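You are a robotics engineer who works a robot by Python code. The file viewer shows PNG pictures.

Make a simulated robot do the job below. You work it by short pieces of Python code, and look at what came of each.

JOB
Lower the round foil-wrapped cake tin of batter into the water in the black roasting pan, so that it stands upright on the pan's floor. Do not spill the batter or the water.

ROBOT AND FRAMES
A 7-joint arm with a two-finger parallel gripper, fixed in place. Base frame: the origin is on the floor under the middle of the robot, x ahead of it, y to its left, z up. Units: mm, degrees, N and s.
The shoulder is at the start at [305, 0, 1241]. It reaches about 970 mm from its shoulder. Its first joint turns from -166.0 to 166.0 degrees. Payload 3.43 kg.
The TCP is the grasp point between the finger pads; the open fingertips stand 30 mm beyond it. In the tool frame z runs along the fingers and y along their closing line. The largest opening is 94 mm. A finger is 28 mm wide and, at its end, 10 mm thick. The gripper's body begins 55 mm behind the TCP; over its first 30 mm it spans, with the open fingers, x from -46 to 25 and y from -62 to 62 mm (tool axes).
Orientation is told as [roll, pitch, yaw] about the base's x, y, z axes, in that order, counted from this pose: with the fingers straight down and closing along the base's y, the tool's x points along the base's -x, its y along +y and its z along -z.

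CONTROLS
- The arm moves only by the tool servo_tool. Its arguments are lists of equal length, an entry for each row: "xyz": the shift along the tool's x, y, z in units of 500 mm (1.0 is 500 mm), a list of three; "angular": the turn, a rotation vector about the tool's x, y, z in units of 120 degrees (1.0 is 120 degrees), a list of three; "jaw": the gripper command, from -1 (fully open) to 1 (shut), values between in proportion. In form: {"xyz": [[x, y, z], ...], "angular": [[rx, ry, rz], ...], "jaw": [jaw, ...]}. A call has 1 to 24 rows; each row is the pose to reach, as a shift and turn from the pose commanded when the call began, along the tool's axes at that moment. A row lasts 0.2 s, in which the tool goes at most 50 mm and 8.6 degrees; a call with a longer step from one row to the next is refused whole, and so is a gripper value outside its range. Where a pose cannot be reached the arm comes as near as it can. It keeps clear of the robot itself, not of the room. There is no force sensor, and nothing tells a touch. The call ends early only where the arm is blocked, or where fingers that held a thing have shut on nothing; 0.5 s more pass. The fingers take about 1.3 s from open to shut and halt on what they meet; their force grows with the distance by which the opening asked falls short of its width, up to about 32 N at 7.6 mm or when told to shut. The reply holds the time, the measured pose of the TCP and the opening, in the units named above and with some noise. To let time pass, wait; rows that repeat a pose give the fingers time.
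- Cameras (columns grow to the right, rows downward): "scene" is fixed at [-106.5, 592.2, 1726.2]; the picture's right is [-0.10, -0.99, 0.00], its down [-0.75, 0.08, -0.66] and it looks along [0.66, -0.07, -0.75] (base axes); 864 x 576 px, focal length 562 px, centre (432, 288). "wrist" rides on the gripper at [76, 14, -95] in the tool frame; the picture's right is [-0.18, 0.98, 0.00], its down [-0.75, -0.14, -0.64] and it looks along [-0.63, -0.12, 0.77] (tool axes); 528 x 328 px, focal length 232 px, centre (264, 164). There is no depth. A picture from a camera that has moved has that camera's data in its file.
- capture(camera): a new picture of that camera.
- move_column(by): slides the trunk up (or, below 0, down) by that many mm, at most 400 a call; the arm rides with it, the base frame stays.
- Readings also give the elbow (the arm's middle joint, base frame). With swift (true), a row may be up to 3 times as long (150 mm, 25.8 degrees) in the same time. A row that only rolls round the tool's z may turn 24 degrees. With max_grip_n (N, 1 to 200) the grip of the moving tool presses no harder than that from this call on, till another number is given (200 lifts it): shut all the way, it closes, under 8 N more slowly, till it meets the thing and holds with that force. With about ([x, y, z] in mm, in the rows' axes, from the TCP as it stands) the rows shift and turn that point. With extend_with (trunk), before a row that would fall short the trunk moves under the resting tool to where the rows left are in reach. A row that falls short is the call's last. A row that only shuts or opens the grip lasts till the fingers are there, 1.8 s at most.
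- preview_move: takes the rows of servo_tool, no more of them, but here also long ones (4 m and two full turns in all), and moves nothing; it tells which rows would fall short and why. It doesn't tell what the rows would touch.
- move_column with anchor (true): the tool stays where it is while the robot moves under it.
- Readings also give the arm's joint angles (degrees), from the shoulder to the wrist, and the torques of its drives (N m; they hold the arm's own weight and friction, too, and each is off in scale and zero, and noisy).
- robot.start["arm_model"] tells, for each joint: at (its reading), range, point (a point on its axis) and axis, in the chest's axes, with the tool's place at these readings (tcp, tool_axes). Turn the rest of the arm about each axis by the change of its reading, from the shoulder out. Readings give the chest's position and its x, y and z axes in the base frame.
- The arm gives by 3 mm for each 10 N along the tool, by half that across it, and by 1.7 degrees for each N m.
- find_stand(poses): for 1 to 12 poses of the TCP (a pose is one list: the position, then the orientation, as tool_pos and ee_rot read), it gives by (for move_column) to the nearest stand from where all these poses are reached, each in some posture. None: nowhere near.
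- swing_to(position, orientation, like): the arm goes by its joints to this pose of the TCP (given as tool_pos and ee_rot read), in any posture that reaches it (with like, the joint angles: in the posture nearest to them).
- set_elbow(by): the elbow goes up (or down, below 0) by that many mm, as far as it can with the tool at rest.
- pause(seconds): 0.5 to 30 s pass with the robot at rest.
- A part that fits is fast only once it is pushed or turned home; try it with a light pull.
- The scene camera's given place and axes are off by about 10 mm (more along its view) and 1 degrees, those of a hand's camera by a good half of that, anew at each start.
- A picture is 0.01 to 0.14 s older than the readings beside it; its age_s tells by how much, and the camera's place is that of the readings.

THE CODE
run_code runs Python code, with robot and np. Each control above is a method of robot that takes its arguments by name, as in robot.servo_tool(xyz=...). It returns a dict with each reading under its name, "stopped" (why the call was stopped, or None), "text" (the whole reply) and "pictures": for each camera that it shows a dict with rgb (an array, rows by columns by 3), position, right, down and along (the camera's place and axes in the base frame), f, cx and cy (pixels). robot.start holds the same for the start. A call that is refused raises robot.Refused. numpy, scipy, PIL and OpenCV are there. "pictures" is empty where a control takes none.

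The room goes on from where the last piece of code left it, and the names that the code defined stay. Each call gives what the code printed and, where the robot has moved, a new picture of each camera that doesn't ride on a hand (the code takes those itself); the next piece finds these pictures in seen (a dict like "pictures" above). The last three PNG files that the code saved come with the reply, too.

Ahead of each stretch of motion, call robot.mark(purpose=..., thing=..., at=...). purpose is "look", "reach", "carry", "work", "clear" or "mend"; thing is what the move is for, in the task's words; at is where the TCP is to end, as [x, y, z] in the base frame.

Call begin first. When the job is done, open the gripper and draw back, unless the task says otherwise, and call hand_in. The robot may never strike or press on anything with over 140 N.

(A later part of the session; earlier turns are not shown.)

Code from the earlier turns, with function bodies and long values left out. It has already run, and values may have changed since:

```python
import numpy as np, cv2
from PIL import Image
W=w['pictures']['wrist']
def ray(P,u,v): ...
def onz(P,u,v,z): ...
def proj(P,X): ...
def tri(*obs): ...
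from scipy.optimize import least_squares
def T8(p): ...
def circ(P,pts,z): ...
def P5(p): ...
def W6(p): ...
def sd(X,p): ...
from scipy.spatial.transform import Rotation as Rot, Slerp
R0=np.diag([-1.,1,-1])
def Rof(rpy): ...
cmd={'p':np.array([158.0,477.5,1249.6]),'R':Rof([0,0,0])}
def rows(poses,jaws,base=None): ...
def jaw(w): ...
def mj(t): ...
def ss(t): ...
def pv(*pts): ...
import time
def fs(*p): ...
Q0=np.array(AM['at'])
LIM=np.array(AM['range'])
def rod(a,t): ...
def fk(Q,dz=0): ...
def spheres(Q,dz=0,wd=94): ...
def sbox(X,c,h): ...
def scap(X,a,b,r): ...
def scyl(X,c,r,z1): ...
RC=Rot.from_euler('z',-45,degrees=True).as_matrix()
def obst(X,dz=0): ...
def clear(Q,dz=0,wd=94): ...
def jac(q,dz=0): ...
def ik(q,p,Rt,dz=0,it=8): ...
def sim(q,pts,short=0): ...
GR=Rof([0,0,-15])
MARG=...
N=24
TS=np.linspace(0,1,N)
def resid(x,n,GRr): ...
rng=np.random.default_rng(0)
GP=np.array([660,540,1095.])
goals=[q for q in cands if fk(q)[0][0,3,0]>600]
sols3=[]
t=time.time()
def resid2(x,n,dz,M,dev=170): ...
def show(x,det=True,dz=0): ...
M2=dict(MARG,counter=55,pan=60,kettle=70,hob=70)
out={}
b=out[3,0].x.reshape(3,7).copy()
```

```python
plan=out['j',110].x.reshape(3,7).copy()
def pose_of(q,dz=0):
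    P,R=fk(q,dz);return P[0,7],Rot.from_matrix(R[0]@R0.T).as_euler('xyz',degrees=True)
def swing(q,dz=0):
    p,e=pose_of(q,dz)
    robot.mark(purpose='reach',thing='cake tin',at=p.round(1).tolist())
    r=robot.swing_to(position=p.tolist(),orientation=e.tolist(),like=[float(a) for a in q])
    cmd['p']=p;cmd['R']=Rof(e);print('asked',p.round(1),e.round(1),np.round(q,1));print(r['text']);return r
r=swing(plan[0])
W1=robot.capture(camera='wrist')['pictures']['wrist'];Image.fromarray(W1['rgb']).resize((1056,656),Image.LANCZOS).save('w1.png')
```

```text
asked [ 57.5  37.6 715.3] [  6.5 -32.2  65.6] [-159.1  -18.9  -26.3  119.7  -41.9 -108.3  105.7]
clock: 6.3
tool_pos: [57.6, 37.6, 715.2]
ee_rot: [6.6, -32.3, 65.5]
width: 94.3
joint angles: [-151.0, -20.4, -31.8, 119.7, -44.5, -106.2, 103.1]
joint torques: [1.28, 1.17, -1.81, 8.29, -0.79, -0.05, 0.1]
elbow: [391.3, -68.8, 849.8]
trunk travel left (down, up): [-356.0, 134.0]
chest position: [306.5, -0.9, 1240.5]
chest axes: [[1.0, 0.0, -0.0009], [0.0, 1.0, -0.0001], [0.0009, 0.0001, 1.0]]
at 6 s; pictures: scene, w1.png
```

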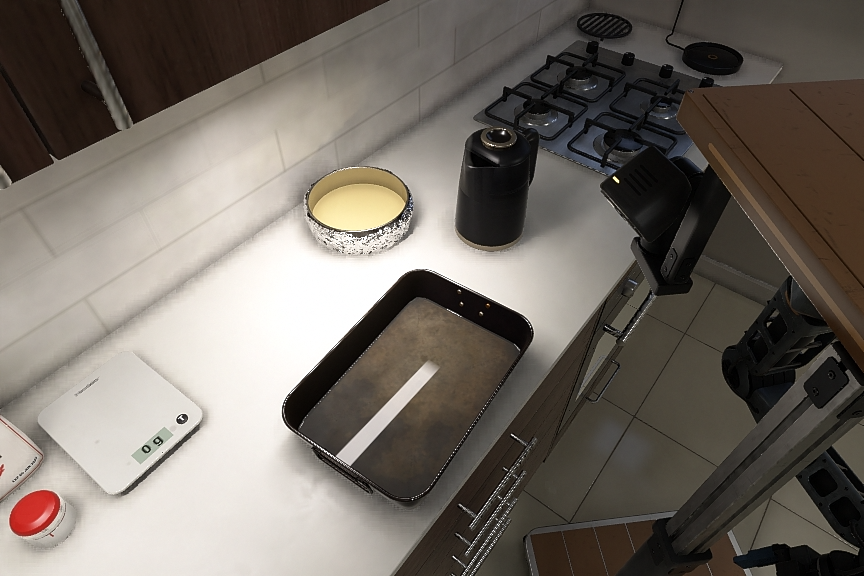

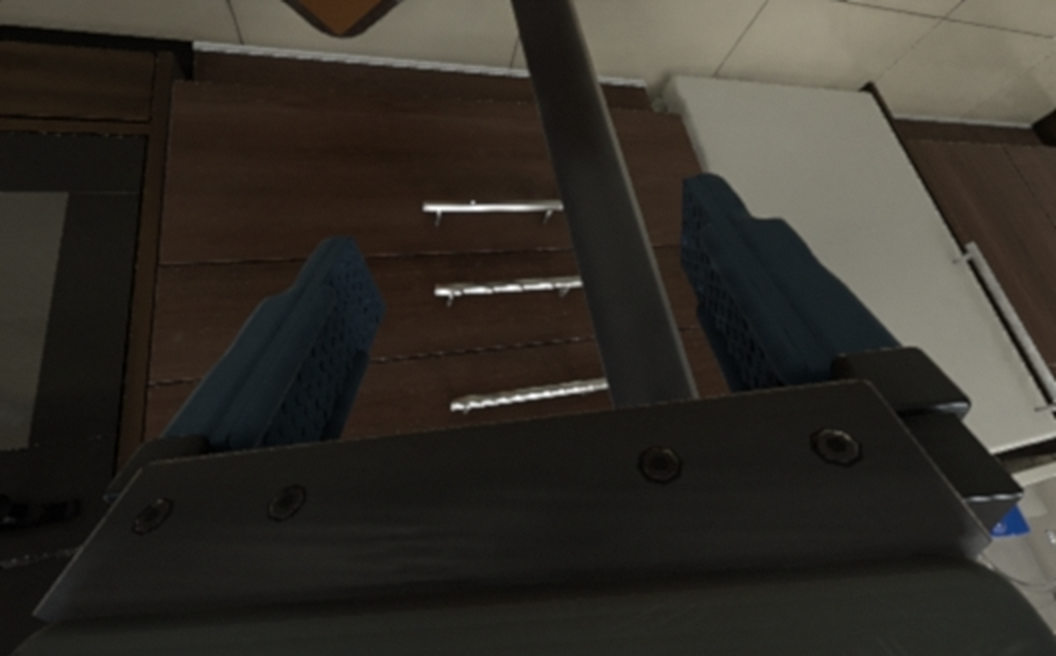

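```python
S1=seen['scene']
qn=np.array(r['joint angles']);print(pose_of(qn))
for u,v,z in[(636,258,905),(540,385,905),(392,576,905),(535,438,820),(622,340,780),(655,295,780),(545,150,910),(605,178,910)]:
    p=onz(S1,u,v,z);print(p.round(),(p@RC).round())
def resid3(x,n,qa,M,dev=165):
    qs=np.vstack([qa,x.reshape(n,7)]);res=[]
    Q=np.concatenate([qs[i]+TS[:,None]*(qs[i+1]-qs[i]) for i in range(n)])
    X,r,nm,P,R=spheres(Q);o=obst(X)
    for k,v in o.items():
        res.append(np.sqrt((np.maximum(0,M[k]-(v-r))**2).sum(1))*2)
    for i in range(n):
        T=P[i*N:(i+1)*N,7]
        res.append(2*np.maximum(0,scap(T,T[0],T[-1],0)-dev));res.append(2*np.maximum(0,min(T[0,2],T[-1,2])-28-T[:,2]))
        res.append((qs[i+1]-qs[i])*np.array([1,1,1,1,.7,.7,1])*0.12)
    res.append([np.linalg.norm(np.diff(P[:,7],axis=0),axis=1).sum()*0.04])
    res.append((P[-1,7]-GP)*0.2);res.append(Rot.from_matrix(GR@R[-1].T).as_rotvec()*np.array([200,200,100]))
    lm=np.array([14,14,14,7,14,11,14])
    res.append(np.maximum(0,qs[1:]-(LIM[:,1]-lm)).ravel()*12);res.append(np.maximum(0,(LIM[:,0]+lm)-qs[1:]).ravel()*12)
    return np.concatenate(res)
def show2(qs,det=True):
    for i in range(len(qs)-1):
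        Q=qs[i]+np.linspace(0,1,81)[:,None]*(qs[i+1]-qs[i]);P,R=fk(Q);T=P[:,7];L=np.linalg.norm(np.diff(T,axis=0),axis=1).sum()
        c=clear(Q)
        print(' seg',i,qs[i+1].round(),T[-1].round(),'len',round(L),'dev',scap(T,T[0],T[-1],0).max().round(),'sink',(min(T[0,2],T[-1,2])-T[:,2].min()).round(),{k:v for k,v in c.items() if v[0]<80})
        if det:
            for j in range(10,81,10):print('    el',P[j,3].round(),'wr',P[j,5].round(),'tcp',T[j].round(),'z',R[j,:,2].round(2))
rr=least_squares(resid3,plan[1:].ravel(),args=(2,qn,M2),max_nfev=100);plan2=rr.x.reshape(2,7);print(rr.cost);show2(np.vstack([qn,plan2]))
```

```text
(array([ 57.77842365,  37.97672989, 716.09727489]), array([  6.47005748, -32.3963486 ,  65.49405745]))
[650.  94. 905.] [393. 526. 905.]
[376. 358. 905.] [ 12. 519. 905.]
[105. 624. 905.] [-367.  516.  905.]
[322. 367. 820.] [-32. 487. 820.]
[537. 129. 780.] [289. 471. 780.]
[649.  16. 780.] [448. 470. 780.]
[1030.  193.  910.] [591. 865. 910.]
[906.  80. 910.] [584. 697. 910.]
2876.998855991581
 seg 0 [  32.  -50.   16.  141.  105. -104.  105.] [415.  75. 936.] len 564 dev 152.0 sink 36.0 {'colL': (23, 'h'), 'colR': (34, 'el'), 'counter': (52, 'h')}
    el [ 373. -114.  859.] wr [ 60.  59. 885.] tcp [105.  94. 688.] z [ 0.22  0.17 -0.96]
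    el [ 333. -152.  867.] wr [141. 151. 883.] tcp [148. 126. 680.] z [ 0.04 -0.12 -0.99]
    el [ 272. -174.  877.] wr [248. 184. 883.] tcp [187. 150. 690.] z [-0.3  -0.17 -0.94]
    el [ 199. -168.  889.] wr [347. 159. 886.] tcp [229. 172. 718.] z [-0.57  0.06 -0.82]
    el [ 126. -130.  902.] wr [411.  90. 891.] tcp [284. 183. 760.] z [-0.62  0.46 -0.64]
    el [ 70. -59. 917.] wr [423.   4. 900.] tcp [345. 171. 812.] z [-0.38  0.82 -0.43]
    el [ 45.  37. 934.] wr [387. -69. 913.] tcp [394. 132. 872.] z [ 0.03  0.98 -0.2 ]
    el [ 60. 143. 952.] wr [ 319. -106.  930.] tcp [415.  75. 936.] z [0.47 0.88 0.03]
 seg 1 [  3. 105. -84. 113. 106. -89. 125.] [ 604.  370. 1155.] len 531 dev 110.0 sink 0.0 {'colL': (29, 'el'), 'brk': (61, 'h'), 'counter': (52, 'el'), 'kettle': (70, 'h'), 'hob': (68, 'h'), 'cab': (68, 'fa')}
    el [155.  80. 874.] wr [ 455. -106.  943.] tcp [509.  90. 972.] z [0.27 0.95 0.14]
    el [272.  23. 838.] wr [ 577.  -74. 1002.] tcp [ 576.  129. 1030.] z [-0.01  0.99  0.14]
    el [398. -21. 848.] wr [ 664.  -11. 1089.] tcp [ 607.  186. 1091.] z [-0.28  0.96  0.01]
    el [517. -45. 899.] wr [ 704.   74. 1182.] tcp [ 606.  248. 1137.] z [-0.48  0.85 -0.22]
    el [615. -48. 986.] wr [ 701.  167. 1261.] tcp [ 587.  304. 1159.] z [-0.55  0.67 -0.49]
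    el [ 682.  -35. 1097.] wr [ 669.  252. 1313.] tcp [ 571.  344. 1159.] z [-0.48  0.45 -0.75]
    el [ 709.  -11. 1223.] wr [ 631.  319. 1342.] tcp [ 574.  366. 1150.] z [-0.28  0.23 -0.93]
    el [ 695.   18. 1349.] wr [ 603.  365. 1360.] tcp [ 604.  370. 1155.] z [ 0.    0.03 -1.  ]
at 6 s; pictures: none, as the robot has not moved
```

```python
r=swing(plan2[0]);qn=np.array(r['joint angles'])
W2=robot.capture(camera='wrist')['pictures']['wrist'];Image.fromarray(W2['rgb']).resize((1056,656),Image.LANCZOS).save('w2.png')
rr=least_squares(resid3,plan2[1].ravel(),args=(1,qn,M2),max_nfev=100);plan3=rr.x;print(rr.cost);show2(np.vstack([qn,plan3]))
```

```text
asked [415.1  74.7 936. ] [-97.9  78.  144.2] [  32.4  -49.7   16.4  141.2  104.8 -104.5  105. ]
clock: 14.0
tool_pos: [415.5, 74.8, 936.5]
ee_rot: [-97.3, 78.0, 145.1]
width: 94.3
joint angles: [21.7, -52.3, 18.7, 141.4, 106.3, -95.4, 102.6]
joint torques: [2.0, -9.44, 0.97, 8.4, 0.95, 0.03, 0.06]
elbow: [28.9, 98.3, 964.3]
trunk travel left (down, up): [-356.0, 134.0]
chest position: [306.3, -0.7, 1241.0]
chest axes: [[1.0, 0.0, -0.0008], [0.0, 1.0, -0.0003], [0.0008, 0.0003, 1.0]]
1558.859095267541
 seg 0 [  9. 108. -83. 119. 108. -86. 125.] [ 601.  334. 1162.] len 539 dev 86.0 sink 0.0 {'colL': (77, 'el'), 'brk': (37, 'h'), 'counter': (52, 'el'), 'kettle': (70, 'h'), 'hob': (76, 'fa')}
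    el [133.  60. 880.] wr [454. -88. 943.] tcp [511. 105. 984.] z [0.28 0.94 0.2 ]
    el [261.  20. 839.] wr [ 573.  -50. 1004.] tcp [ 573.  149. 1052.] z [0.   0.97 0.24]
    el [396. -13. 847.] wr [ 654.    8. 1096.] tcp [ 596.  203. 1120.] z [-0.28  0.95  0.12]
    el [520. -37. 900.] wr [ 688.   81. 1194.] tcp [ 588.  258. 1170.] z [-0.49  0.87 -0.12]
    el [619. -48. 991.] wr [ 682.  159. 1277.] tcp [ 567.  305. 1190.] z [-0.56  0.71 -0.42]
    el [ 684.  -48. 1108.] wr [ 651.  232. 1330.] tcp [ 552.  336. 1184.] z [-0.48  0.51 -0.71]
    el [ 708.  -38. 1238.] wr [ 619.  290. 1355.] tcp [ 562.  345. 1166.] z [-0.28  0.27 -0.92]
    el [ 689.  -22. 1368.] wr [ 600.  326. 1367.] tcp [ 601.  334. 1162.] z [ 0.01  0.04 -1.  ]
at 14 s; pictures: scene, w2.png
```

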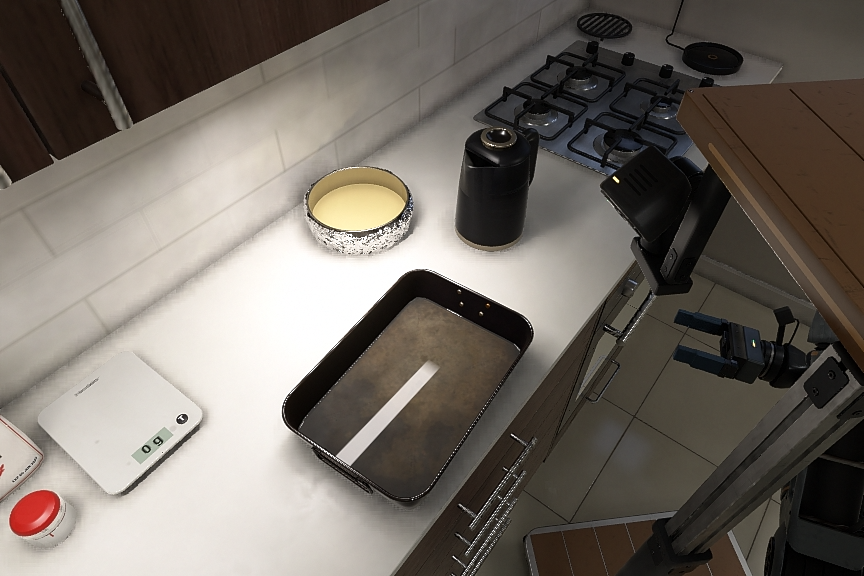

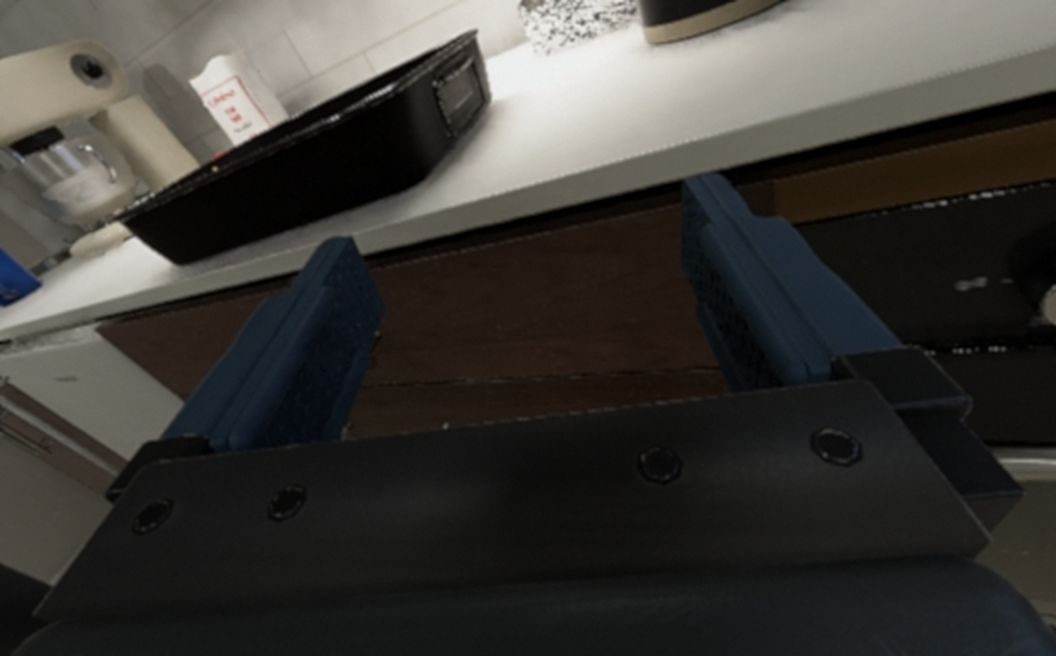

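```python
S2=seen['scene'];pose2=(np.array(r['tool_pos']),Rof(r['ee_rot']))
def swivel(q,amt):
    p,R=fk(q);p=p[0,7];R=R[0];q=np.array(q,float);n0=None
    for _ in range(6):
        n=np.linalg.svd(jac(q)[2])[2][-1]
        if n0 is None: n0=n*np.sign(n[1])
        n=n*np.sign(n@n0);q=ik(q+n*amt/6,p,R,it=3)
    return q
for a in(-30,-15,15):show2(np.vstack([qn,swivel(plan3,a)]),False)
# counter's top front edge in both views
e=[(0,337),(250,262),(500,187),(700,133),(1000,48)]
for z in(890,900,910,920):
    print(z,[round((onz(W2,u/2,v/2,z)@RC)[1]) for u,v in e],[round((onz(S1,u,v,z)@RC)[1]) for u,v in[(636,258),(540,385),(392,576)]],[round((onz(W,u/3,v/3,z)@RC)[1]) for u,v in[(1000,0),(530,650)]])
print(W2['position'])
Image.fromarray(W2['rgb'][0:180,0:528]).resize((1584,540),Image.BICUBIC).save('w2.png')
```

```text
seg 0 [   5.   91.  -71.  119.   99. -105.  129.] [ 601.  334. 1162.] len 448 dev 73.0 sink 0.0 {'colL': (77, 'el'), 'brk': (50, 'h'), 'counter': (41, 'el'), 'kettle': (70, 'h'), 'hob': (66, 'fa')}
 seg 0 [  8.  99. -77. 119. 103. -95. 127.] [ 601.  334. 1162.] len 488 dev 80.0 sink 0.0 {'colL': (77, 'el'), 'brk': (44, 'h'), 'counter': (47, 'el'), 'kettle': (70, 'h'), 'hob': (71, 'fa')}
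 seg 0 [ 10. 116. -89. 119. 113. -77. 121.] [ 601.  334. 1162.] len 595 dev 91.0 sink 0.0 {'colL': (77, 'el'), 'plate': (59, 'ua'), 'brk': (29, 'h'), 'counter': (54, 'el'), 'kettle': (70, 'h'), 'hob': (79, 'fa')}
890 [525, 553, 566, 563, 564] [530, 522, 519] [519, 517]
900 [502, 528, 540, 537, 538] [527, 520, 517] [516, 515]
910 [479, 503, 513, 511, 512] [525, 518, 515] [514, 513]
920 [457, 477, 487, 485, 486] [523, 516, 513] [511, 510]
[ 397.3  -24.4 1004.8]
at 14 s; pictures: w2.png
```

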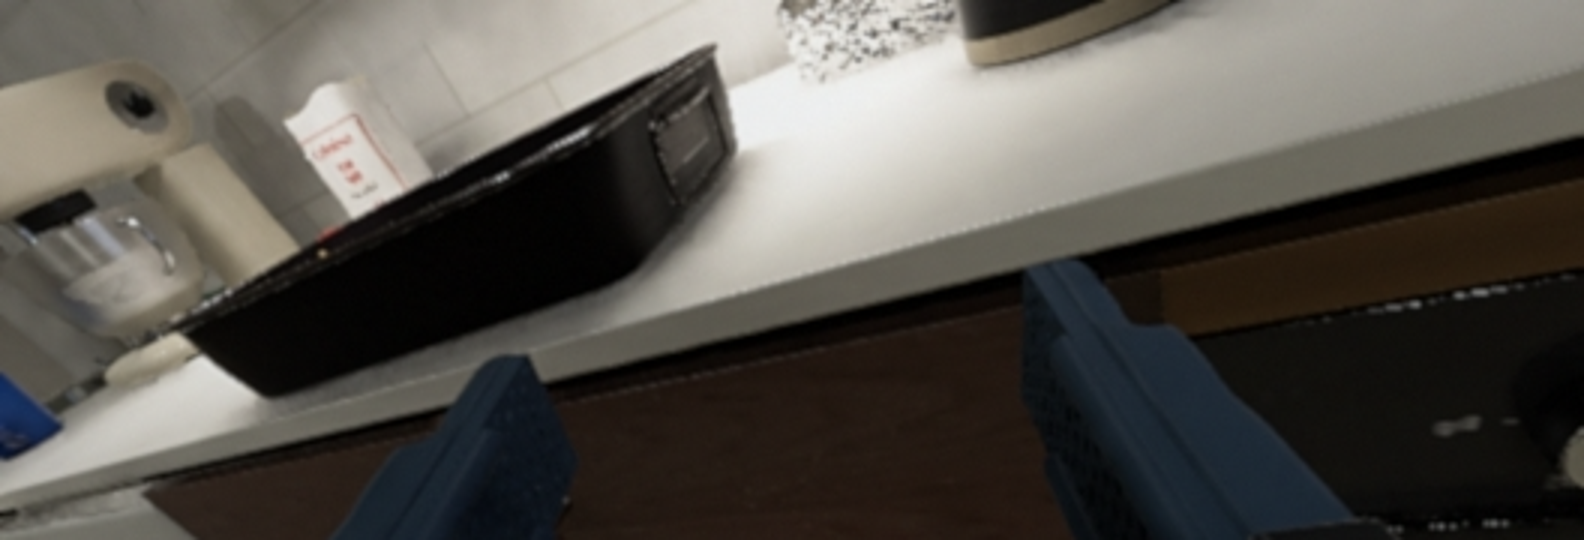

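```python
r=swing(plan3);qn=np.array(r['joint angles']);pose3=(np.array(r['tool_pos']),Rof(r['ee_rot']))
W3=robot.capture(camera='wrist')['pictures']['wrist'];Image.fromarray(W3['rgb']).resize((1584,984),Image.LANCZOS).save('w3.png')
print(pv([630,500,1120,-20],[765,568,1030,-35],[765,568,955,-35],[765,568,1070,-35],[440,480,1070,35],[440,480,960,35])['text'])
print(pv([630,500,1120,-20],[778,584,1030,-35],[778,584,955,-35])['text'])
```

```text
Traceback (most recent call last):
  File "code21", line 2, in <module>
    r=swing(plan3);qn=np.array(r['joint angles']);pose3=(np.array(r['tool_pos']),Rof(r['ee_rot']))
  File "code17", line 8, in swing
    r=robot.swing_to(position=p.tolist(),orientation=e.tolist(),like=[float(a) for a in q])
Refused: it found no way there; nothing moved
at 14 s; pictures: scene
```

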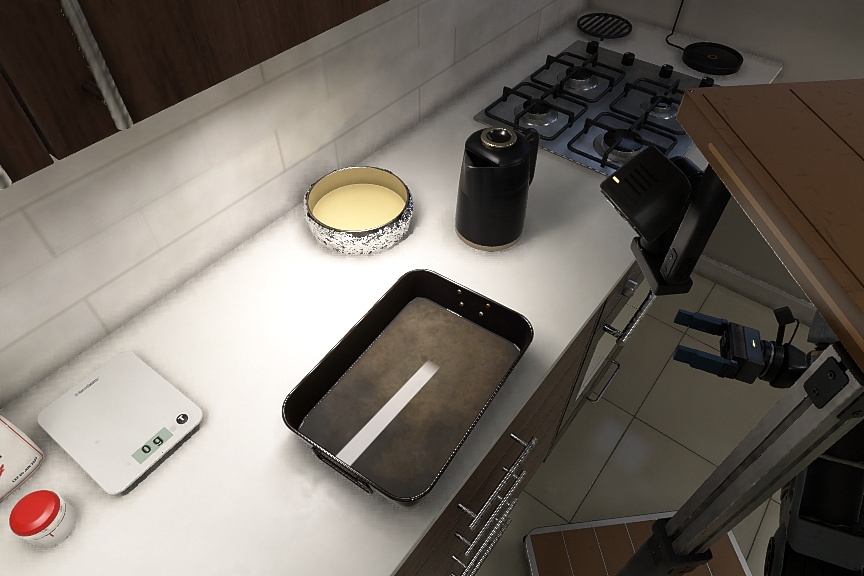

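```python
for t in np.linspace(0,1,17):
    q=qn+t*(plan3-qn);p,e=pose_of(q);print(round(t,2),p.round(),e.round(),fs(*p,*e),clear(q)['brk'],clear(q)['plate'])
ps=[]
for t in np.linspace(0,1,13)[1:]:
    p,e=pose_of(qn+t*(plan3-qn));ps.append([*p,*e])
print(pv(*ps)['text'])
print(pv([600,400,1110,-15])['text'])
print(pv([560,200,1060,-15],[600,450,1090,-15],[765,568,1030,-35],[765,568,955,-35])['text'])
```

```text
0.0 [415.  75. 937.] [-98.  78. 145.] 0.0 (164, 'ua') (190, 'ua')
0.06 [466.  88. 956.] [-146.   81.  102.] 0.0 (162, 'ua') (208, 'ua')
0.12 [511. 105. 984.] [169.  78.  62.] 0.0 (160, 'ua') (222, 'ua')
0.19 [ 547.  125. 1016.] [145.  73.  45.] 0.0 (160, 'ua') (234, 'ua')
0.25 [ 573.  149. 1052.] [129.  68.  37.] 0.0 (161, 'ua') (241, 'ua')
0.31 [ 589.  175. 1087.] [116.  63.  32.] 0.0 (162, 'ua') (244, 'ua')
0.38 [ 596.  203. 1120.] [104.  59.  28.] 0.0 (160, 'h') (243, 'ua')
0.44 [ 595.  231. 1148.] [91. 55. 24.] 0.0 (145, 'h') (237, 'ua')
0.5 [ 588.  258. 1170.] [79. 52. 21.] 0.0 (126, 'h') (228, 'ua')
0.56 [ 578.  283. 1184.] [66. 48. 16.] 0.0 (111, 'h') (215, 'ua')
0.62 [ 567.  305. 1190.] [54. 44. 11.] 0.0 (84, 'h') (198, 'h')
0.69 [ 557.  323. 1189.] [42. 39.  7.] 0.0 (61, 'h') (178, 'h')
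0.75 [ 552.  336. 1184.] [31. 33.  2.] 0.0 (45, 'h') (162, 'h')
0.81 [ 553.  343. 1175.] [22. 26. -3.] 0.0 (37, 'h') (146, 'ua')
0.88 [ 562.  345. 1166.] [14. 18. -7.] 0.0 (39, 'h') (125, 'ua')
0.94 [ 578.  342. 1161.] [  7.  10. -11.] 0.0 (47, 'h') (103, 'ua')
1.0 [ 601.  334. 1162.] [  2.   0. -14.] 0.0 (61, 'h') (80, 'ua')
every row is in reach
would fall short: row 1 (row 1: joint 4 at its end (1 is at the shoulder); short by 378.0 mm and 124.0 degrees; another posture of the arm reaches the last pose; with extend_with the robot looks for a place from which the rows are in reach)
would fall short: row 1, 2, 3, 4 (row 1: joint 4 at its end (1 is at the shoulder); short by 202.0 mm and 119.0 degrees; another posture of the arm reaches the last pose; with extend_with the robot looks for a place from which the rows are in reach)
at 14 s; pictures: scene
```

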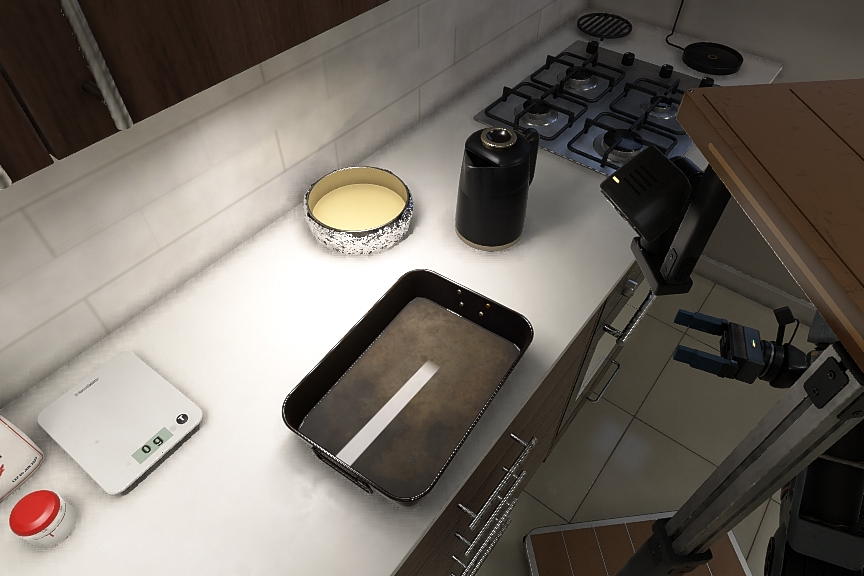

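```python
MID=LIM.mean(1);HR=(LIM[:,1]-LIM[:,0])/2
def simpath(q,poses,gain=0,pw=2):
    Q=[];q=np.array(q,float)
    for p,R in poses:
        q=ik(q,np.array(p,float),R,it=3)
        if gain:
            n=np.linalg.svd(jac(q)[2])[2][-1];u=(q-MID)/HR;gr=np.sign(u)*np.abs(u)**(pw-1)*100/HR
            q=ik(q-gain*n*(n@gr),np.array(p,float),R,it=2)
        Q.append(q)
    return np.array(Q)
P_,R_=fk(qn+np.linspace(0,1,49)[:,None]*(plan3-qn));poses=list(zip(P_[:,7],R_))
for gain,pw in[(0,2),(2,2),(10,2),(10,6)]:
    Q=simpath(qn,poses,gain,pw);print(gain,pw,{k:v for k,v in clear(Q).items() if v[0]<80})
    for q in Q[6::6]:print('   ',q.round(),fk(q)[0][0,3].round())
print(pv(*ps,[630,500,1120,-20],[765,568,1030,-35],[765,568,955,-35],[765,568,1070,-35],[440,480,1070,35],[440,480,960,35])['text'])
```

```text
0 2 {'colL': (77, 'el'), 'brk': (37, 'h'), 'counter': (2, 'el'), 'kettle': (70, 'h'), 'hob': (37, 'el')}
    [ 17. -33.   8. 139. 107. -92. 105.] [128.  48. 880.]
    [ 11. -12.   0. 136. 107. -91. 108.] [259.   9. 839.]
    [  5.   7.  -6. 133. 106. -94. 111.] [395.  -2. 846.]
    [ -1.  25. -13. 130. 104. -99. 116.] [508.  13. 891.]
    [  -6.   39.  -20.  127.  101. -107.  121.] [584.  44. 951.]
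    [ -10.   50.  -28.  124.   97. -116.  125.] [ 627.   75. 1008.]
    [ -11.   58.  -37.  121.   91. -127.  129.] [ 652.   95. 1055.]
    [ -10.   66.  -46.  119.   83. -137.  130.] [ 672.   96. 1100.]
2 2 {'colL': (79, 'el'), 'brk': (37, 'h'), 'counter': (-1, 'el'), 'kettle': (70, 'h'), 'hob': (36, 'el')}
    [ 13. -33.  10. 139. 108. -90. 104.] [122.  35. 882.]
    [  5. -12.   5. 136. 108. -90. 107.] [258.   1. 839.]
    [ -1.   7.  -0. 133. 106. -94. 112.] [395.   2. 846.]
    [  -5.   24.   -8.  130.  104. -101.  116.] [506.  23. 890.]
    [  -8.   39.  -18.  127.  101. -108.  121.] [581.  50. 950.]
    [ -10.   50.  -29.  124.   97. -116.  125.] [ 628.   74. 1008.]
    [ -10.   59.  -39.  121.   92. -125.  129.] [ 657.   87. 1061.]
    [  -8.   68.  -49.  119.   85. -134.  130.] [ 680.   83. 1114.]
10 2 {'brk': (37, 'h'), 'counter': (4, 'el'), 'kettle': (70, 'h'), 'hob': (39, 'el')}
    [  0. -35.  17. 139. 110. -83. 102.] [108. -10. 888.]
    [-11. -13.  19. 136. 109. -86. 106.] [254. -22. 840.]
    [-12.   7.  12. 133. 106. -96. 112.] [395.  12. 847.]
    [  -9.   24.   -3.  130.  103. -102.  117.] [503.  34. 890.]
    [  -5.   39.  -21.  127.  101. -106.  121.] [586.  39. 952.]
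    [  -2.   54.  -38.  124.  100. -108.  124.] [ 648.   36. 1029.]
    [  -0.   68.  -52.  121.   97. -111.  127.] [ 687.   34. 1112.]
    [   1.   80.  -62.  119.   93. -117.  131.] [ 705.   31. 1190.]
10 6 {'brk': (37, 'h'), 'counter': (5, 'el'), 'kettle': (70, 'h'), 'hob': (42, 'el')}
    [  9. -33.  12. 139. 108. -88. 103.] [117.  22. 883.]
    [ -0. -12.   9. 136. 108. -89. 107.] [257.  -6. 839.]
    [ -6.   7.   5. 133. 106. -95. 112.] [395.   6. 846.]
    [  -7.   24.   -6.  130.  104. -102.  117.] [505.  29. 890.]
    [  -5.   39.  -22.  127.  102. -106.  121.] [587.  37. 953.]
    [   0.   55.  -41.  124.  101. -106.  124.] [ 654.   24. 1037.]
    [   4.   74.  -59.  121.  101. -103.  126.] [ 700.    5. 1151.]
    [   6.   93.  -73.  119.  100. -102.  129.] [ 708.   -4. 1274.]
every row is in reach
at 14 s; pictures: scene
```

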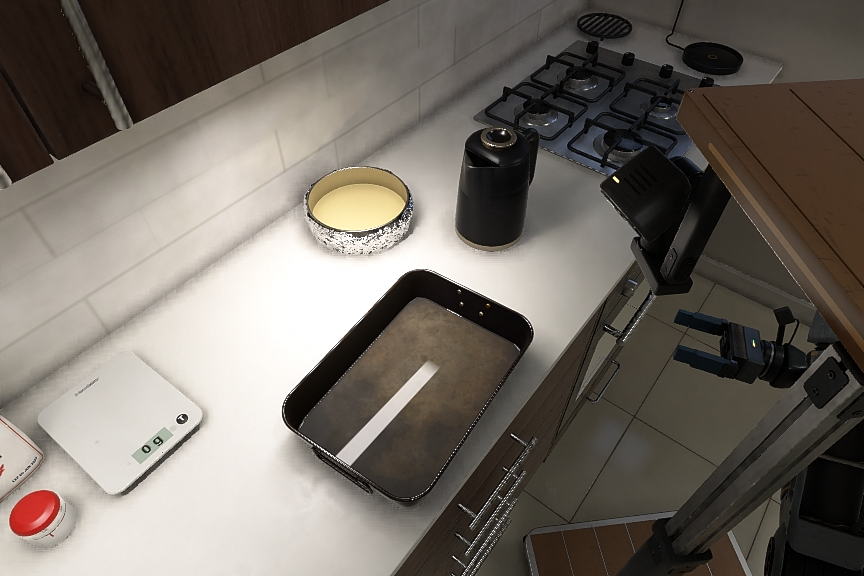

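```python
from scipy.interpolate import BSpline
def bsp(cp,u,k=3):
    cp=np.array(cp,float);n=len(cp);k=min(k,n-1);kn=np.r_[[0]*k,np.linspace(0,1,n-k+1),[1]*k];return BSpline(kn,cp,k)(u)
def prof(n,ramp=0.2):
    t=np.linspace(0,1,2001);v=np.minimum(1,np.minimum(t,1-t)/ramp);v=np.sin(v*np.pi/2);s=np.cumsum(v);s=(s-s[0])/(s[-1]-s[0]);return np.interp(np.arange(1,n+1)/n,t,s)
def retime(Ps,Rs,n,ramp=0.2):
    d=np.linalg.norm(np.diff(Ps,axis=0),axis=1)/50;a=np.degrees((Rot.from_matrix(Rs[1:])*Rot.from_matrix(Rs[:-1]).inv()).magnitude())/8.6
    c=np.r_[0,np.cumsum((d**4+a**4)**.25+1e-9)];s=np.minimum(prof(n,ramp)*c[-1],c[-1])
    P=np.c_[[np.interp(s,c,Ps[:,i]) for i in range(3)]].T;R=Slerp(c,Rot.from_matrix(Rs))(s).as_matrix()
    print('rows needed',c[-1].round(1),'max step',np.diff(np.r_[0,s]).max().round(2))
    return list(zip(P,R))
w0=cmd['p']-205*cmd['R'][:,2];u=np.linspace(0,1,200)
Wp=bsp([w0,[500,-135,965],[700,-110,1130],[690,90,1300],[575,330,1325],[585,500,1305],[690,555,1290]],u)
Rend=Rof([0,0,-20]);L=np.r_[0,np.cumsum(np.linalg.norm(np.diff(Wp,axis=0),axis=1))];L/=L[-1]
x=np.clip((L-0.0)/0.85,0,1);Rs=Slerp([0,1],Rot.from_matrix([cmd['R'],Rend]))(np.clip(0.5*ss(x)+0.5*np.sin(x*np.pi/2)**1.3,0,1)).as_matrix();Ps=Wp+205*Rs[:,:,2]
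pathA=retime(Ps,Rs,24,0.17);dense=retime(Ps,Rs,72,0.17)
for gain,pw in[(0,2),(7,2),(7,6)]:
    Q=simpath(qn,dense,gain,pw);print(gain,pw,{k:v for k,v in clear(Q).items() if v[0]<80})
    for q in Q[8::9]:print('   ',q.round(),fk(q)[0][0,3].round(),fk(q)[0][0,7].round())
print(robot.preview_move(**rows(pathA,[0]*24))['text'])
rest=[(np.array(p[:3],float),Rof([0,0,p[3]])) for p in([765,568,1030,-35],[765,568,955,-35],[765,568,1070,-35],[440,480,1070,35],[440,480,960,35])]
print(robot.preview_move(**rows(pathA[1::2]+rest,[0]*17))['text'])
```

```text
rows needed 22.4 max step 1.06
rows needed 22.4 max step 0.35
0 2 {'colL': (77, 'el'), 'brk': (67, 'h'), 'counter': (-9, 'el'), 'pan': (77, 'h'), 'kettle': (26, 'fa'), 'hob': (33, 'h'), 'cab': (29, 'fa')}
    [ 16. -37.  17. 141.  99. -94. 113.] [ 99.  48. 896.] [494.  70. 947.]
    [   5.   -9.   17.  137.   87. -109.  120.] [281.  -9. 837.] [596.  77. 973.]
    [   1.   13.   12.  133.   78. -129.  119.] [435.  -9. 858.] [ 651.   94. 1015.]
    [  -4.   29.    1.  132.   72. -144.  119.] [534.  17. 907.] [ 661.  138. 1065.]
    [ -14.   40.  -13.  131.   67. -155.  122.] [582.  81. 958.] [ 630.  217. 1102.]
    [ -27.   50.  -30.  118.   57. -151.  121.] [ 592.  166. 1009.] [ 591.  357. 1110.]
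    [ -34.   62.  -38.   88.   48. -133.  110.] [ 600.  225. 1078.] [ 626.  505. 1096.]
    [ -36.   69.  -40.   67.   45. -121.  100.] [ 606.  246. 1127.] [ 690.  555. 1085.]
7 2 {'brk': (67, 'h'), 'counter': (-2, 'el'), 'pan': (77, 'h'), 'kettle': (27, 'fa'), 'hob': (33, 'h'), 'cab': (29, 'fa')}
    [  1. -40.  24. 141. 102. -83. 111.] [ 72. -11. 910.] [494.  70. 947.]
    [ -17.  -11.   37.  137.   88. -104.  120.] [271. -35. 839.] [596.  77. 973.]
    [ -11.   14.   26.  133.   76. -132.  118.] [439.  10. 859.] [ 651.   94. 1015.]
    [  -6.   29.    3.  132.   71. -145.  118.] [533.  22. 908.] [ 661.  138. 1065.]
    [ -10.   41.  -19.  131.   71. -151.  125.] [591.  61. 962.] [ 630.  217. 1102.]
    [ -21.   53.  -37.  118.   64. -147.  127.] [ 614.  146. 1023.] [ 591.  357. 1110.]
    [ -31.   64.  -43.   88.   53. -130.  113.] [ 612.  216. 1089.] [ 626.  505. 1096.]
    [ -36.   69.  -40.   67.   45. -122.   99.] [ 605.  247. 1126.] [ 690.  555. 1085.]
7 6 {'brk': (67, 'h'), 'counter': (29, 'h'), 'pan': (77, 'h'), 'kettle': (47, 'h'), 'hob': (33, 'h'), 'cab': (29, 'fa')}
    [  9. -38.  20. 141. 100. -89. 112.] [ 85.  20. 902.] [494.  70. 947.]
    [  -9.  -10.   30.  137.   88. -106.  120.] [275. -24. 838.] [596.  77. 973.]
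    [  -8.   14.   22.  133.   77. -131.  118.] [438.   4. 859.] [ 651.   94. 1015.]
    [   8.   30.  -13.  132.   76. -138.  122.] [536. -22. 909.] [ 661.  138. 1065.]
    [  19.   57.  -54.  131.   87. -122.  133.] [ 648.  -83. 1043.] [ 630.  217. 1102.]
    [   1.   85.  -75.  118.   93. -105.  137.] [ 708.   28. 1214.] [ 591.  357. 1110.]
    [-17.  92. -83.  88.  92. -97. 125.] [ 680.  153. 1258.] [ 626.  505. 1096.]
    [-24.  93. -86.  67.  91. -94. 111.] [ 657.  198. 1262.] [ 690.  555. 1085.]
would fall short: row 17, 18, 19, 20, 21, 22, 23, 24 (row 17: joint 1, 2 at its end (1 is at the shoulder); short by 29.0 mm and 3.0 degrees; another posture of the arm reaches the last pose; with extend_with the robot looks for a place from which the rows are in reach)
would fall short: row 9, 10, 11, 12, 13, 14, 15, 16, 17 (row 9: joint 1, 2 at its end (1 is at the shoulder); short by 79.0 mm and 8.0 degrees; another posture of the arm reaches the last pose; with extend_with the robot looks for a place from which the rows are in reach)
at 14 s; pictures: scene
```

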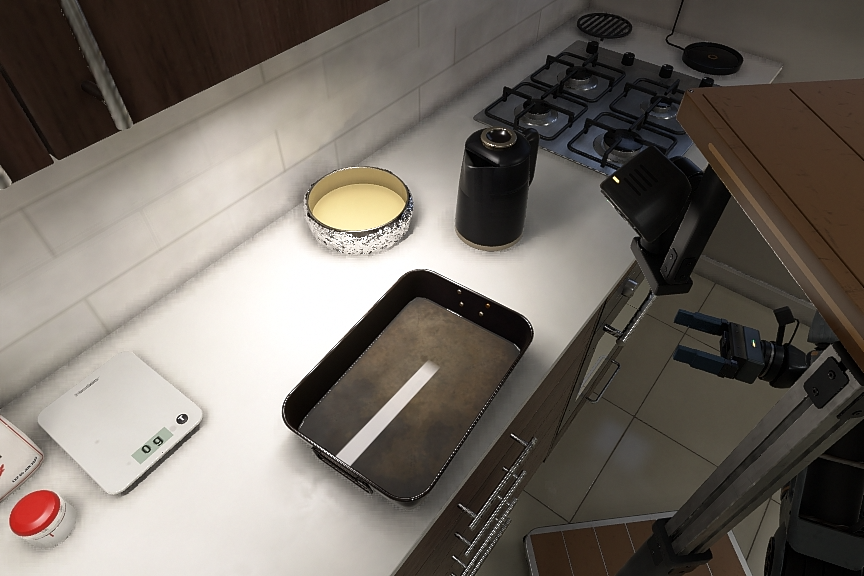

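```python
M3=dict(M2,brk=90,plate=120,counter=52)
def res4(x):
    r_=resid3(x,1,qn,M3);return np.r_[r_,max(0,x[1]-88)*10]
rr=least_squares(res4,qn+0.8*(plan3-qn),max_nfev=150);plan4=rr.x;print(rr.cost,pose_of(plan4));show2(np.vstack([qn,plan4]))
for a in(-20,20):show2(np.vstack([qn,swivel(plan4,a)]),False)
print([(x,y,[fs(x,y,z,0,-90,0) for z in(1300,1380,1460)]) for x,y in[(640,0),(680,0),(720,0),(760,0),(640,150),(680,150),(720,150)]])
```

```text
2252.95897140151 (array([ 644.10606958,  312.28409238, 1190.01317471]), array([  6.57779829,   4.9397595 , -15.92200001]))
 seg 0 [  11.   89.  -66.  115.  101. -104.  122.] [ 644.  312. 1190.] len 457 dev 71.0 sink 0.0 {'colL': (77, 'el'), 'counter': (44, 'h'), 'kettle': (67, 'h'), 'hob': (66, 'h')}
    el [119.  64. 888.] wr [437. -95. 934.] tcp [496.  99. 966.] z [0.29 0.94 0.16]
    el [230.  28. 844.] wr [549. -69. 977.] tcp [ 559.  132. 1013.] z [0.05 0.98 0.18]
    el [349.  -4. 839.] wr [ 639.  -28. 1050.] tcp [ 599.  173. 1065.] z [-0.2   0.98  0.08]
    el [464. -29. 870.] wr [ 695.   29. 1139.] tcp [ 616.  216. 1112.] z [-0.39  0.91 -0.13]
    el [565. -46. 934.] wr [ 717.   96. 1227.] tcp [ 619.  257. 1147.] z [-0.48  0.79 -0.39]
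    el [ 643.  -53. 1025.] wr [ 709.  165. 1303.] tcp [ 619.  289. 1166.] z [-0.44  0.6  -0.67]
    el [ 692.  -50. 1133.] wr [ 684.  230. 1357.] tcp [ 625.  308. 1177.] z [-0.29  0.38 -0.88]
    el [ 708.  -40. 1250.] wr [ 655.  285. 1393.] tcp [ 644.  312. 1190.] z [-0.05  0.13 -0.99]
 seg 0 [   5.   79.  -56.  115.   95. -117.  124.] [ 644.  312. 1190.] len 446 dev 68.0 sink 0.0 {'colL': (77, 'el'), 'counter': (36, 'h'), 'kettle': (53, 'h'), 'hob': (62, 'h')}
 seg 0 [ 15. 100. -74. 115. 107. -92. 119.] [ 644.  312. 1190.] len 494 dev 76.0 sink 0.0 {'colL': (77, 'el'), 'counter': (51, 'h'), 'kettle': (67, 'h'), 'hob': (72, 'h')}
[(640, 0, [-300.0, -200.0, -100.0]), (680, 0, [-200.0, -200.0, -100.0]), (720, 0, [-200.0, -100.0, 0.0]), (760, 0, [-100.0, -100.0, 0.0]), (640, 150, [None, -300.0, -300.0]), (680, 150, [-200.0, None, -300.0]), (720, 150, [-100.0, -100.0, 0.0])]
at 14 s; pictures: scene
```

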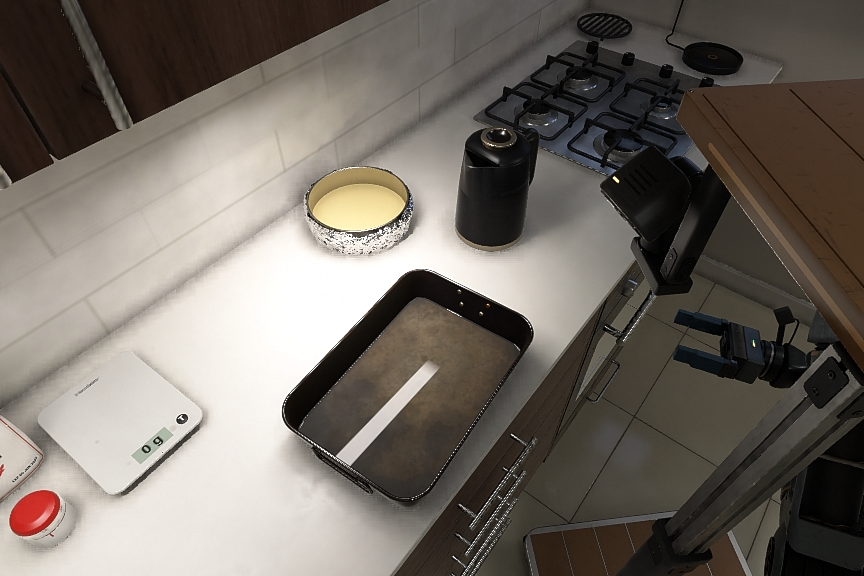

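```python
r=swing(plan4);qn=np.array(r['joint angles']);pose3=(np.array(r['tool_pos']),Rof(r['ee_rot']))
W3=robot.capture(camera='wrist')['pictures']['wrist'];Image.fromarray(W3['rgb']).resize((1584,984),Image.LANCZOS).save('w3.png')
print(pv([600,480,1130,-20],[765,568,1030,-35],[765,568,955,-35],[765,568,1070,-35],[440,480,1070,35],[440,480,960,35])['text'])
print(pv([600,480,1130,-20],[778,584,1030,-35],[778,584,955,-35])['text'])
```

```text
Traceback (most recent call last):
  File "code26", line 2, in <module>
    r=swing(plan4);qn=np.array(r['joint angles']);pose3=(np.array(r['tool_pos']),Rof(r['ee_rot']))
  File "code17", line 8, in swing
    r=robot.swing_to(position=p.tolist(),orientation=e.tolist(),like=[float(a) for a in q])
Refused: it found no way there; nothing moved
at 14 s; pictures: scene
```

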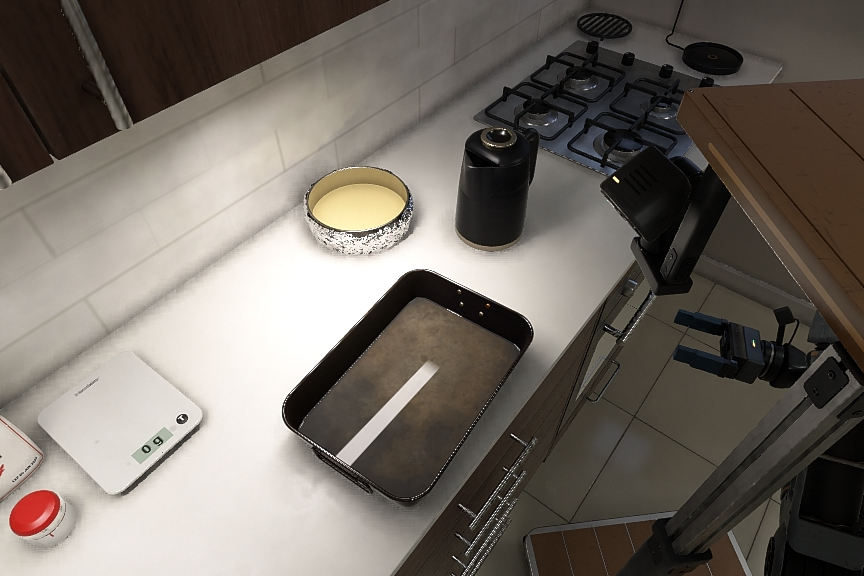

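```python
qm=np.array([26,22,-40,126,104,-88,112.])
show2(np.vstack([qn,qm]))
for a in(-20,20):show2(np.vstack([qn,swivel(qm,a)]),False)
qv=ik([-17,95,-83,88,92,-97,125],np.array([600,500,1105.]),Rof([0,0,-17]),it=20)
qe=ik([-24,95,-86,67,91,-94,111],np.array([690,555,1085.]),Rof([0,0,-20]),it=20)
def mkpath(qa):
    Qs=bsp([qa,[22,60,-55,120,104,-90,118],[8,92,-72,116,102,-98,124],qv,qe],u);P_,R_=fk(Qs);return Qs,P_[:,7],R_
Qs,Ps,Rs=mkpath(qm);print(clear(Qs))
pathA=retime(Ps,Rs,24,0.2);dense=retime(Ps,Rs,72,0.17)
for gain,pw in[(0,2),(7,2),(7,6)]:
    Q=simpath(qm,dense,gain,pw);print(gain,pw,{k:v for k,v in clear(Q).items() if v[0]<80})
    for q in Q[8::9]:print('   ',q.round(),fk(q)[0][0,3].round(),fk(q)[0][0,7].round())
```

```text
seg 0 [ 26.  22. -40. 126. 104. -88. 112.] [ 627.  247. 1121.] len 353 dev 53.0 sink 0.0 {'colL': (77, 'el'), 'counter': (40, 'h'), 'kettle': (55, 'h'), 'hob': (62, 'h')}
    el [ 74.  87. 920.] wr [384. -95. 925.] tcp [467.  90. 953.] z [0.41 0.9  0.13]
    el [128.  72. 884.] wr [448. -83. 932.] tcp [513. 107. 976.] z [0.31 0.93 0.21]
    el [186.  55. 858.] wr [511. -68. 951.] tcp [ 552.  126. 1004.] z [0.2  0.95 0.26]
    el [246.  35. 842.] wr [567. -50. 980.] tcp [ 582.  148. 1034.] z [0.08 0.96 0.26]
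    el [307.  13. 837.] wr [ 615.  -28. 1016.] tcp [ 604.  172. 1063.] z [-0.05  0.97  0.23]
    el [366.  -9. 841.] wr [ 654.   -2. 1056.] tcp [ 618.  197. 1089.] z [-0.18  0.97  0.16]
    el [423. -32. 855.] wr [ 683.   26. 1096.] tcp [ 625.  223. 1109.] z [-0.28  0.96  0.06]
    el [477. -55. 879.] wr [ 704.   57. 1134.] tcp [ 627.  247. 1121.] z [-0.37  0.93 -0.07]
 seg 0 [ 14.  19. -25. 126. 102. -93. 113.] [ 627.  247. 1121.] len 353 dev 55.0 sink 0.0 {'colL': (77, 'el'), 'counter': (36, 'h'), 'kettle': (55, 'h'), 'hob': (57, 'h')}
 seg 0 [ 37.  27. -54. 126. 107. -81. 110.] [ 627.  247. 1121.] len 364 dev 55.0 sink 0.0 {'colL': (76, 'el'), 'counter': (46, 'h'), 'kettle': (55, 'h'), 'hob': (68, 'h')}
{'colL': (302, 'ua'), 'colR': (270, 'ua'), 'plate': (110, 'ua'), 'base': (576, 'el'), 'brk': (98, 'h'), 'counter': (56, 'fa'), 'pan': (80, 'h'), 'kettle': (55, 'h'), 'tin': (82, 'h'), 'hob': (79, 'fa'), 'cab': (14, 'fa'), 'wall': (219, 'h')}
rows needed 13.1 max step 0.64
rows needed 13.1 max step 0.21
0 2 {'counter': (56, 'fa'), 'kettle': (55, 'h'), 'hob': (78, 'fa'), 'cab': (14, 'fa')}
    [ 23.  29. -41. 125. 103. -90. 114.] [521. -65. 905.] [ 630.  259. 1132.]
    [ 19.  42. -44. 122. 102. -94. 117.] [589. -66. 961.] [ 630.  282. 1146.]
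    [  14.   53.  -47.  120.  100. -100.  120.] [ 641.  -51. 1020.] [ 627.  304. 1152.]
    [   8.   63.  -52.  117.   97. -105.  123.] [ 675.  -20. 1079.] [ 622.  330. 1151.]
    [  -0.   72.  -58.  111.   92. -111.  125.] [ 694.   34. 1133.] [ 617.  371. 1143.]
    [ -12.   78.  -65.   99.   85. -112.  124.] [ 687.  117. 1174.] [ 617.  450. 1123.]
    [ -22.   82.  -69.   79.   78. -108.  117.] [ 662.  185. 1196.] [ 651.  530. 1096.]
    [ -26.   83.  -70.   67.   76. -105.  110.] [ 651.  208. 1206.] [ 690.  555. 1085.]
7 2 {'counter': (56, 'fa'), 'kettle': (49, 'fa'), 'hob': (78, 'fa'), 'cab': (14, 'fa')}
    [ 24.  30. -41. 125. 104. -90. 114.] [521. -65. 905.] [ 630.  259. 1132.]
    [ 20.  43. -46. 122. 103. -92. 116.] [592. -75. 966.] [ 630.  282. 1146.]
    [ 17.  56. -51. 120. 101. -96. 119.] [ 647.  -69. 1035.] [ 627.  304. 1152.]
    [  11.   67.  -57.  117.   99. -100.  122.] [ 684.  -42. 1104.] [ 622.  330. 1151.]
    [   3.   76.  -63.  111.   95. -105.  124.] [ 702.   17. 1163.] [ 617.  371. 1143.]
    [ -11.   81.  -68.   99.   87. -109.  124.] [ 691.  111. 1190.] [ 617.  450. 1123.]
    [ -23.   80.  -66.   79.   75. -110.  116.] [ 659.  189. 1185.] [ 651.  530. 1096.]
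    [ -29.   77.  -59.   67.   65. -112.  107.] [ 638.  220. 1172.] [ 690.  555. 1085.]
7 6 {'counter': (56, 'fa'), 'kettle': (55, 'h'), 'hob': (79, 'fa'), 'cab': (14, 'fa')}
    [ 26.  31. -44. 125. 104. -88. 113.] [523. -74. 908.] [ 630.  259. 1132.]
    [ 23.  46. -50. 122. 104. -89. 116.] [597. -92. 977.] [ 630.  282. 1146.]
    [ 20.  60. -57. 120. 104. -90. 118.] [ 655.  -94. 1060.] [ 627.  304. 1152.]
    [ 16.  75. -65. 117. 104. -90. 120.] [ 693.  -72. 1150.] [ 622.  330. 1151.]
    [  7.  87. -73. 111. 103. -91. 122.] [ 710.  -13. 1233.] [ 617.  371. 1143.]
    [ -7.  95. -82.  99.  99. -92. 123.] [ 698.   88. 1279.] [ 617.  450. 1123.]
    [-19.  95. -88.  79.  96. -92. 117.] [ 670.  170. 1280.] [ 651.  530. 1096.]
    [-24.  95. -90.  67.  94. -92. 111.] [ 657.  198. 1274.] [ 690.  555. 1085.]
at 14 s; pictures: none, as the robot has not moved
```

```python
r=swing(qm);qn=np.array(r['joint angles']);pose3=(np.array(r['tool_pos']),Rof(r['ee_rot']))
W3=robot.capture(camera='wrist')['pictures']['wrist'];Image.fromarray(W3['rgb']).resize((1584,984),Image.LANCZOS).save('w3.png')
pathA=retime(Ps,Rs,20,0.25)
print(robot.preview_move(**rows(pathA,[0]*20))['text'])
print(robot.preview_move(**rows(pathA[1::2]+rest,[0]*15))['text'])
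```

```text
Traceback (most recent call last):
  File "code28", line 2, in <module>
    r=swing(qm);qn=np.array(r['joint angles']);pose3=(np.array(r['tool_pos']),Rof(r['ee_rot']))
  File "code17", line 8, in swing
    r=robot.swing_to(position=p.tolist(),orientation=e.tolist(),like=[float(a) for a in q])
Refused: it found no way there; nothing moved
at 14 s; pictures: scene
```

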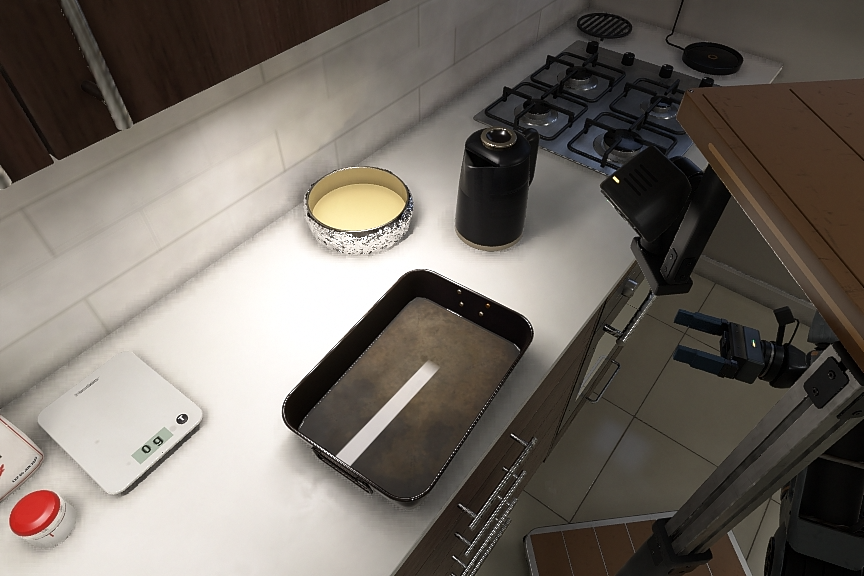

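```python
qc=ik(qn,cmd['p'],cmd['R'])
qm=np.array([26,20,-38,127,104,-88,112.])
P_,R_=fk(bsp([qc,[28,-20,-10,136,105,-92,107],qm],u));path0=retime(P_[:,7],R_,14,0.3)
print(clear(bsp([qc,[28,-20,-10,136,105,-92,107],qm],u)))
Qs,Ps,Rs=mkpath(qm);pathA=retime(Ps,Rs,20,0.25)
print(robot.preview_move(**rows(path0,[0]*14))['text'])
def pvp(ps):return robot.preview_move(**rows(ps,[0]*len(ps)))['text']
print(pvp(path0+pathA[3::4]+rest))
def about(ps,a):
    Rz=Rot.from_euler('z',a,degrees=True).as_matrix();return (Rz@(ps[0]-[305,0,0])+[305,0,0],Rz@ps[1])
print('mid, right',pvp(path0+[about(path0[-1],a) for a in(-15,-30,-45,-60,-75)]))
print('end, right',pvp(path0+pathA[3::4]+[about(pathA[-1],a) for a in(-20,-40,-60,-80)]))
for gain,pw in[(0,2),(7,2),(7,6)]:
    Q=simpath(qn,retime(P_[:,7],R_,42,0.3),gain,pw);print(gain,pw,{k:v for k,v in clear(Q).items() if v[0]<80},Q[-1].round(),fk(Q[-1])[0][0,3].round())
```

```text
rows needed 9.1 max step 0.83
{'colL': (75, 'el'), 'colR': (176, 'fa'), 'plate': (190, 'ua'), 'base': (527, 'el'), 'brk': (154, 'ua'), 'counter': (45, 'h'), 'pan': (171, 'h'), 'kettle': (61, 'h'), 'tin': (332, 'h'), 'hob': (65, 'h'), 'cab': (254, 'h'), 'wall': (502, 'h')}
rows needed 13.4 max step 0.82
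every row is in reach
every row is in reach
mid, right every row is in reach
end, right every row is in reach
rows needed 9.1 max step 0.28
0 2 {'colL': (76, 'el'), 'counter': (42, 'fa'), 'kettle': (61, 'h'), 'hob': (66, 'h')} [  4.  17. -12. 127. 101. -96. 114.] [458.  -2. 866.]
rows needed 9.1 max step 0.28
7 2 {'counter': (35, 'fa'), 'kettle': (61, 'h'), 'hob': (66, 'h')} [  -9.   16.    2.  127.   99. -100.  115.] [455.  22. 866.]
rows needed 9.1 max step 0.28
7 6 {'counter': (37, 'fa'), 'kettle': (61, 'h'), 'hob': (66, 'h')} [ -4.  16.  -3. 127. 100. -99. 114.] [456.  14. 866.]
at 14 s; pictures: scene
```

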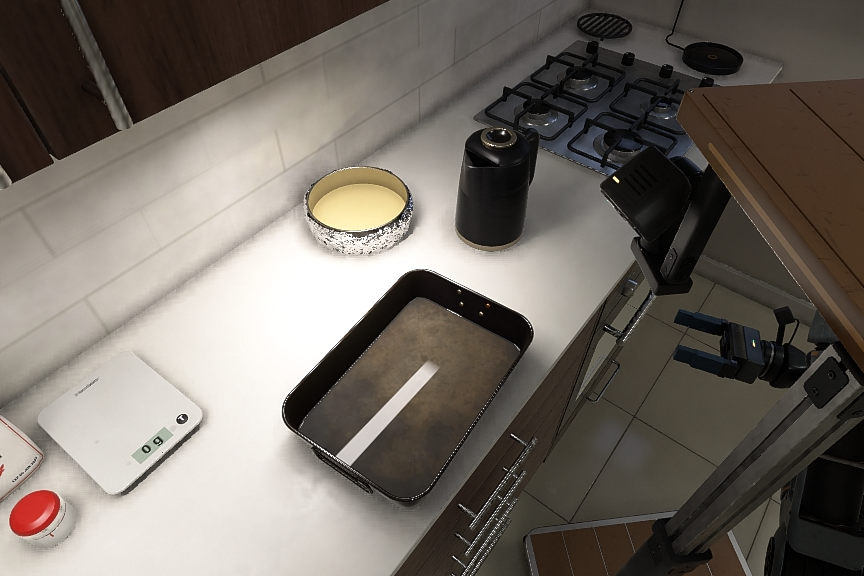

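```python
def go(path,jaws,**kw):
    if np.isscalar(jaws):jaws=[jaws]*len(path)
    r=robot.servo_tool(**rows(path,jaws),**kw)
    cmd['p']=np.array(path[-1][0],float);cmd['R']=np.array(path[-1][1])
    print('asked',cmd['p'].round(1),Rot.from_matrix(cmd['R']@R0.T).as_euler('xyz',degrees=True).round(1));print(r['text']);return r
LOG=[]
def snap(r,name=None):
    w=robot.capture(camera='wrist')['pictures']['wrist'];s=robot.capture(camera='scene')['pictures']['scene']
    LOG.append(dict(W=w,S=s,p=np.array(r['tool_pos']),R=Rof(r['ee_rot']),wd=r['width'],q=np.array(r['joint angles']),tq=np.array(r['joint torques'])))
    if name:Image.fromarray(w['rgb']).resize((1584,984),Image.BICUBIC).save(name)
    return LOG[-1]
robot.mark(purpose='reach',thing='cake tin',at=path0[-1][0].round(1).tolist())
r=go(path0,jaw(50));L3=snap(r,'w3.png');qn=L3['q']
```

```text
asked [ 627.   239.4 1122.3] [86.  60.4 16.8]
clock: 17.3
tool_pos: [627.9, 241.3, 1121.6]
ee_rot: [86.4, 60.3, 16.8]
width: 50.0
joint angles: [3.2, 16.7, -11.6, 127.3, 100.6, -96.0, 114.1]
joint torques: [1.22, 13.82, 1.17, 5.79, 0.58, 1.01, 0.08]
elbow: [456.9, 0.7, 868.2]
joints allow a turn about the tool's z of: [60.0, -280.0]
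trunk travel left (down, up): [-356.0, 134.0]
chest position: [306.4, 0.8, 1238.5]
chest axes: [[1.0, 0.0, -0.0014], [0.0, 1.0, -0.0003], [0.0014, 0.0003, 1.0]]
at 17 s; pictures: scene, w3.png
```

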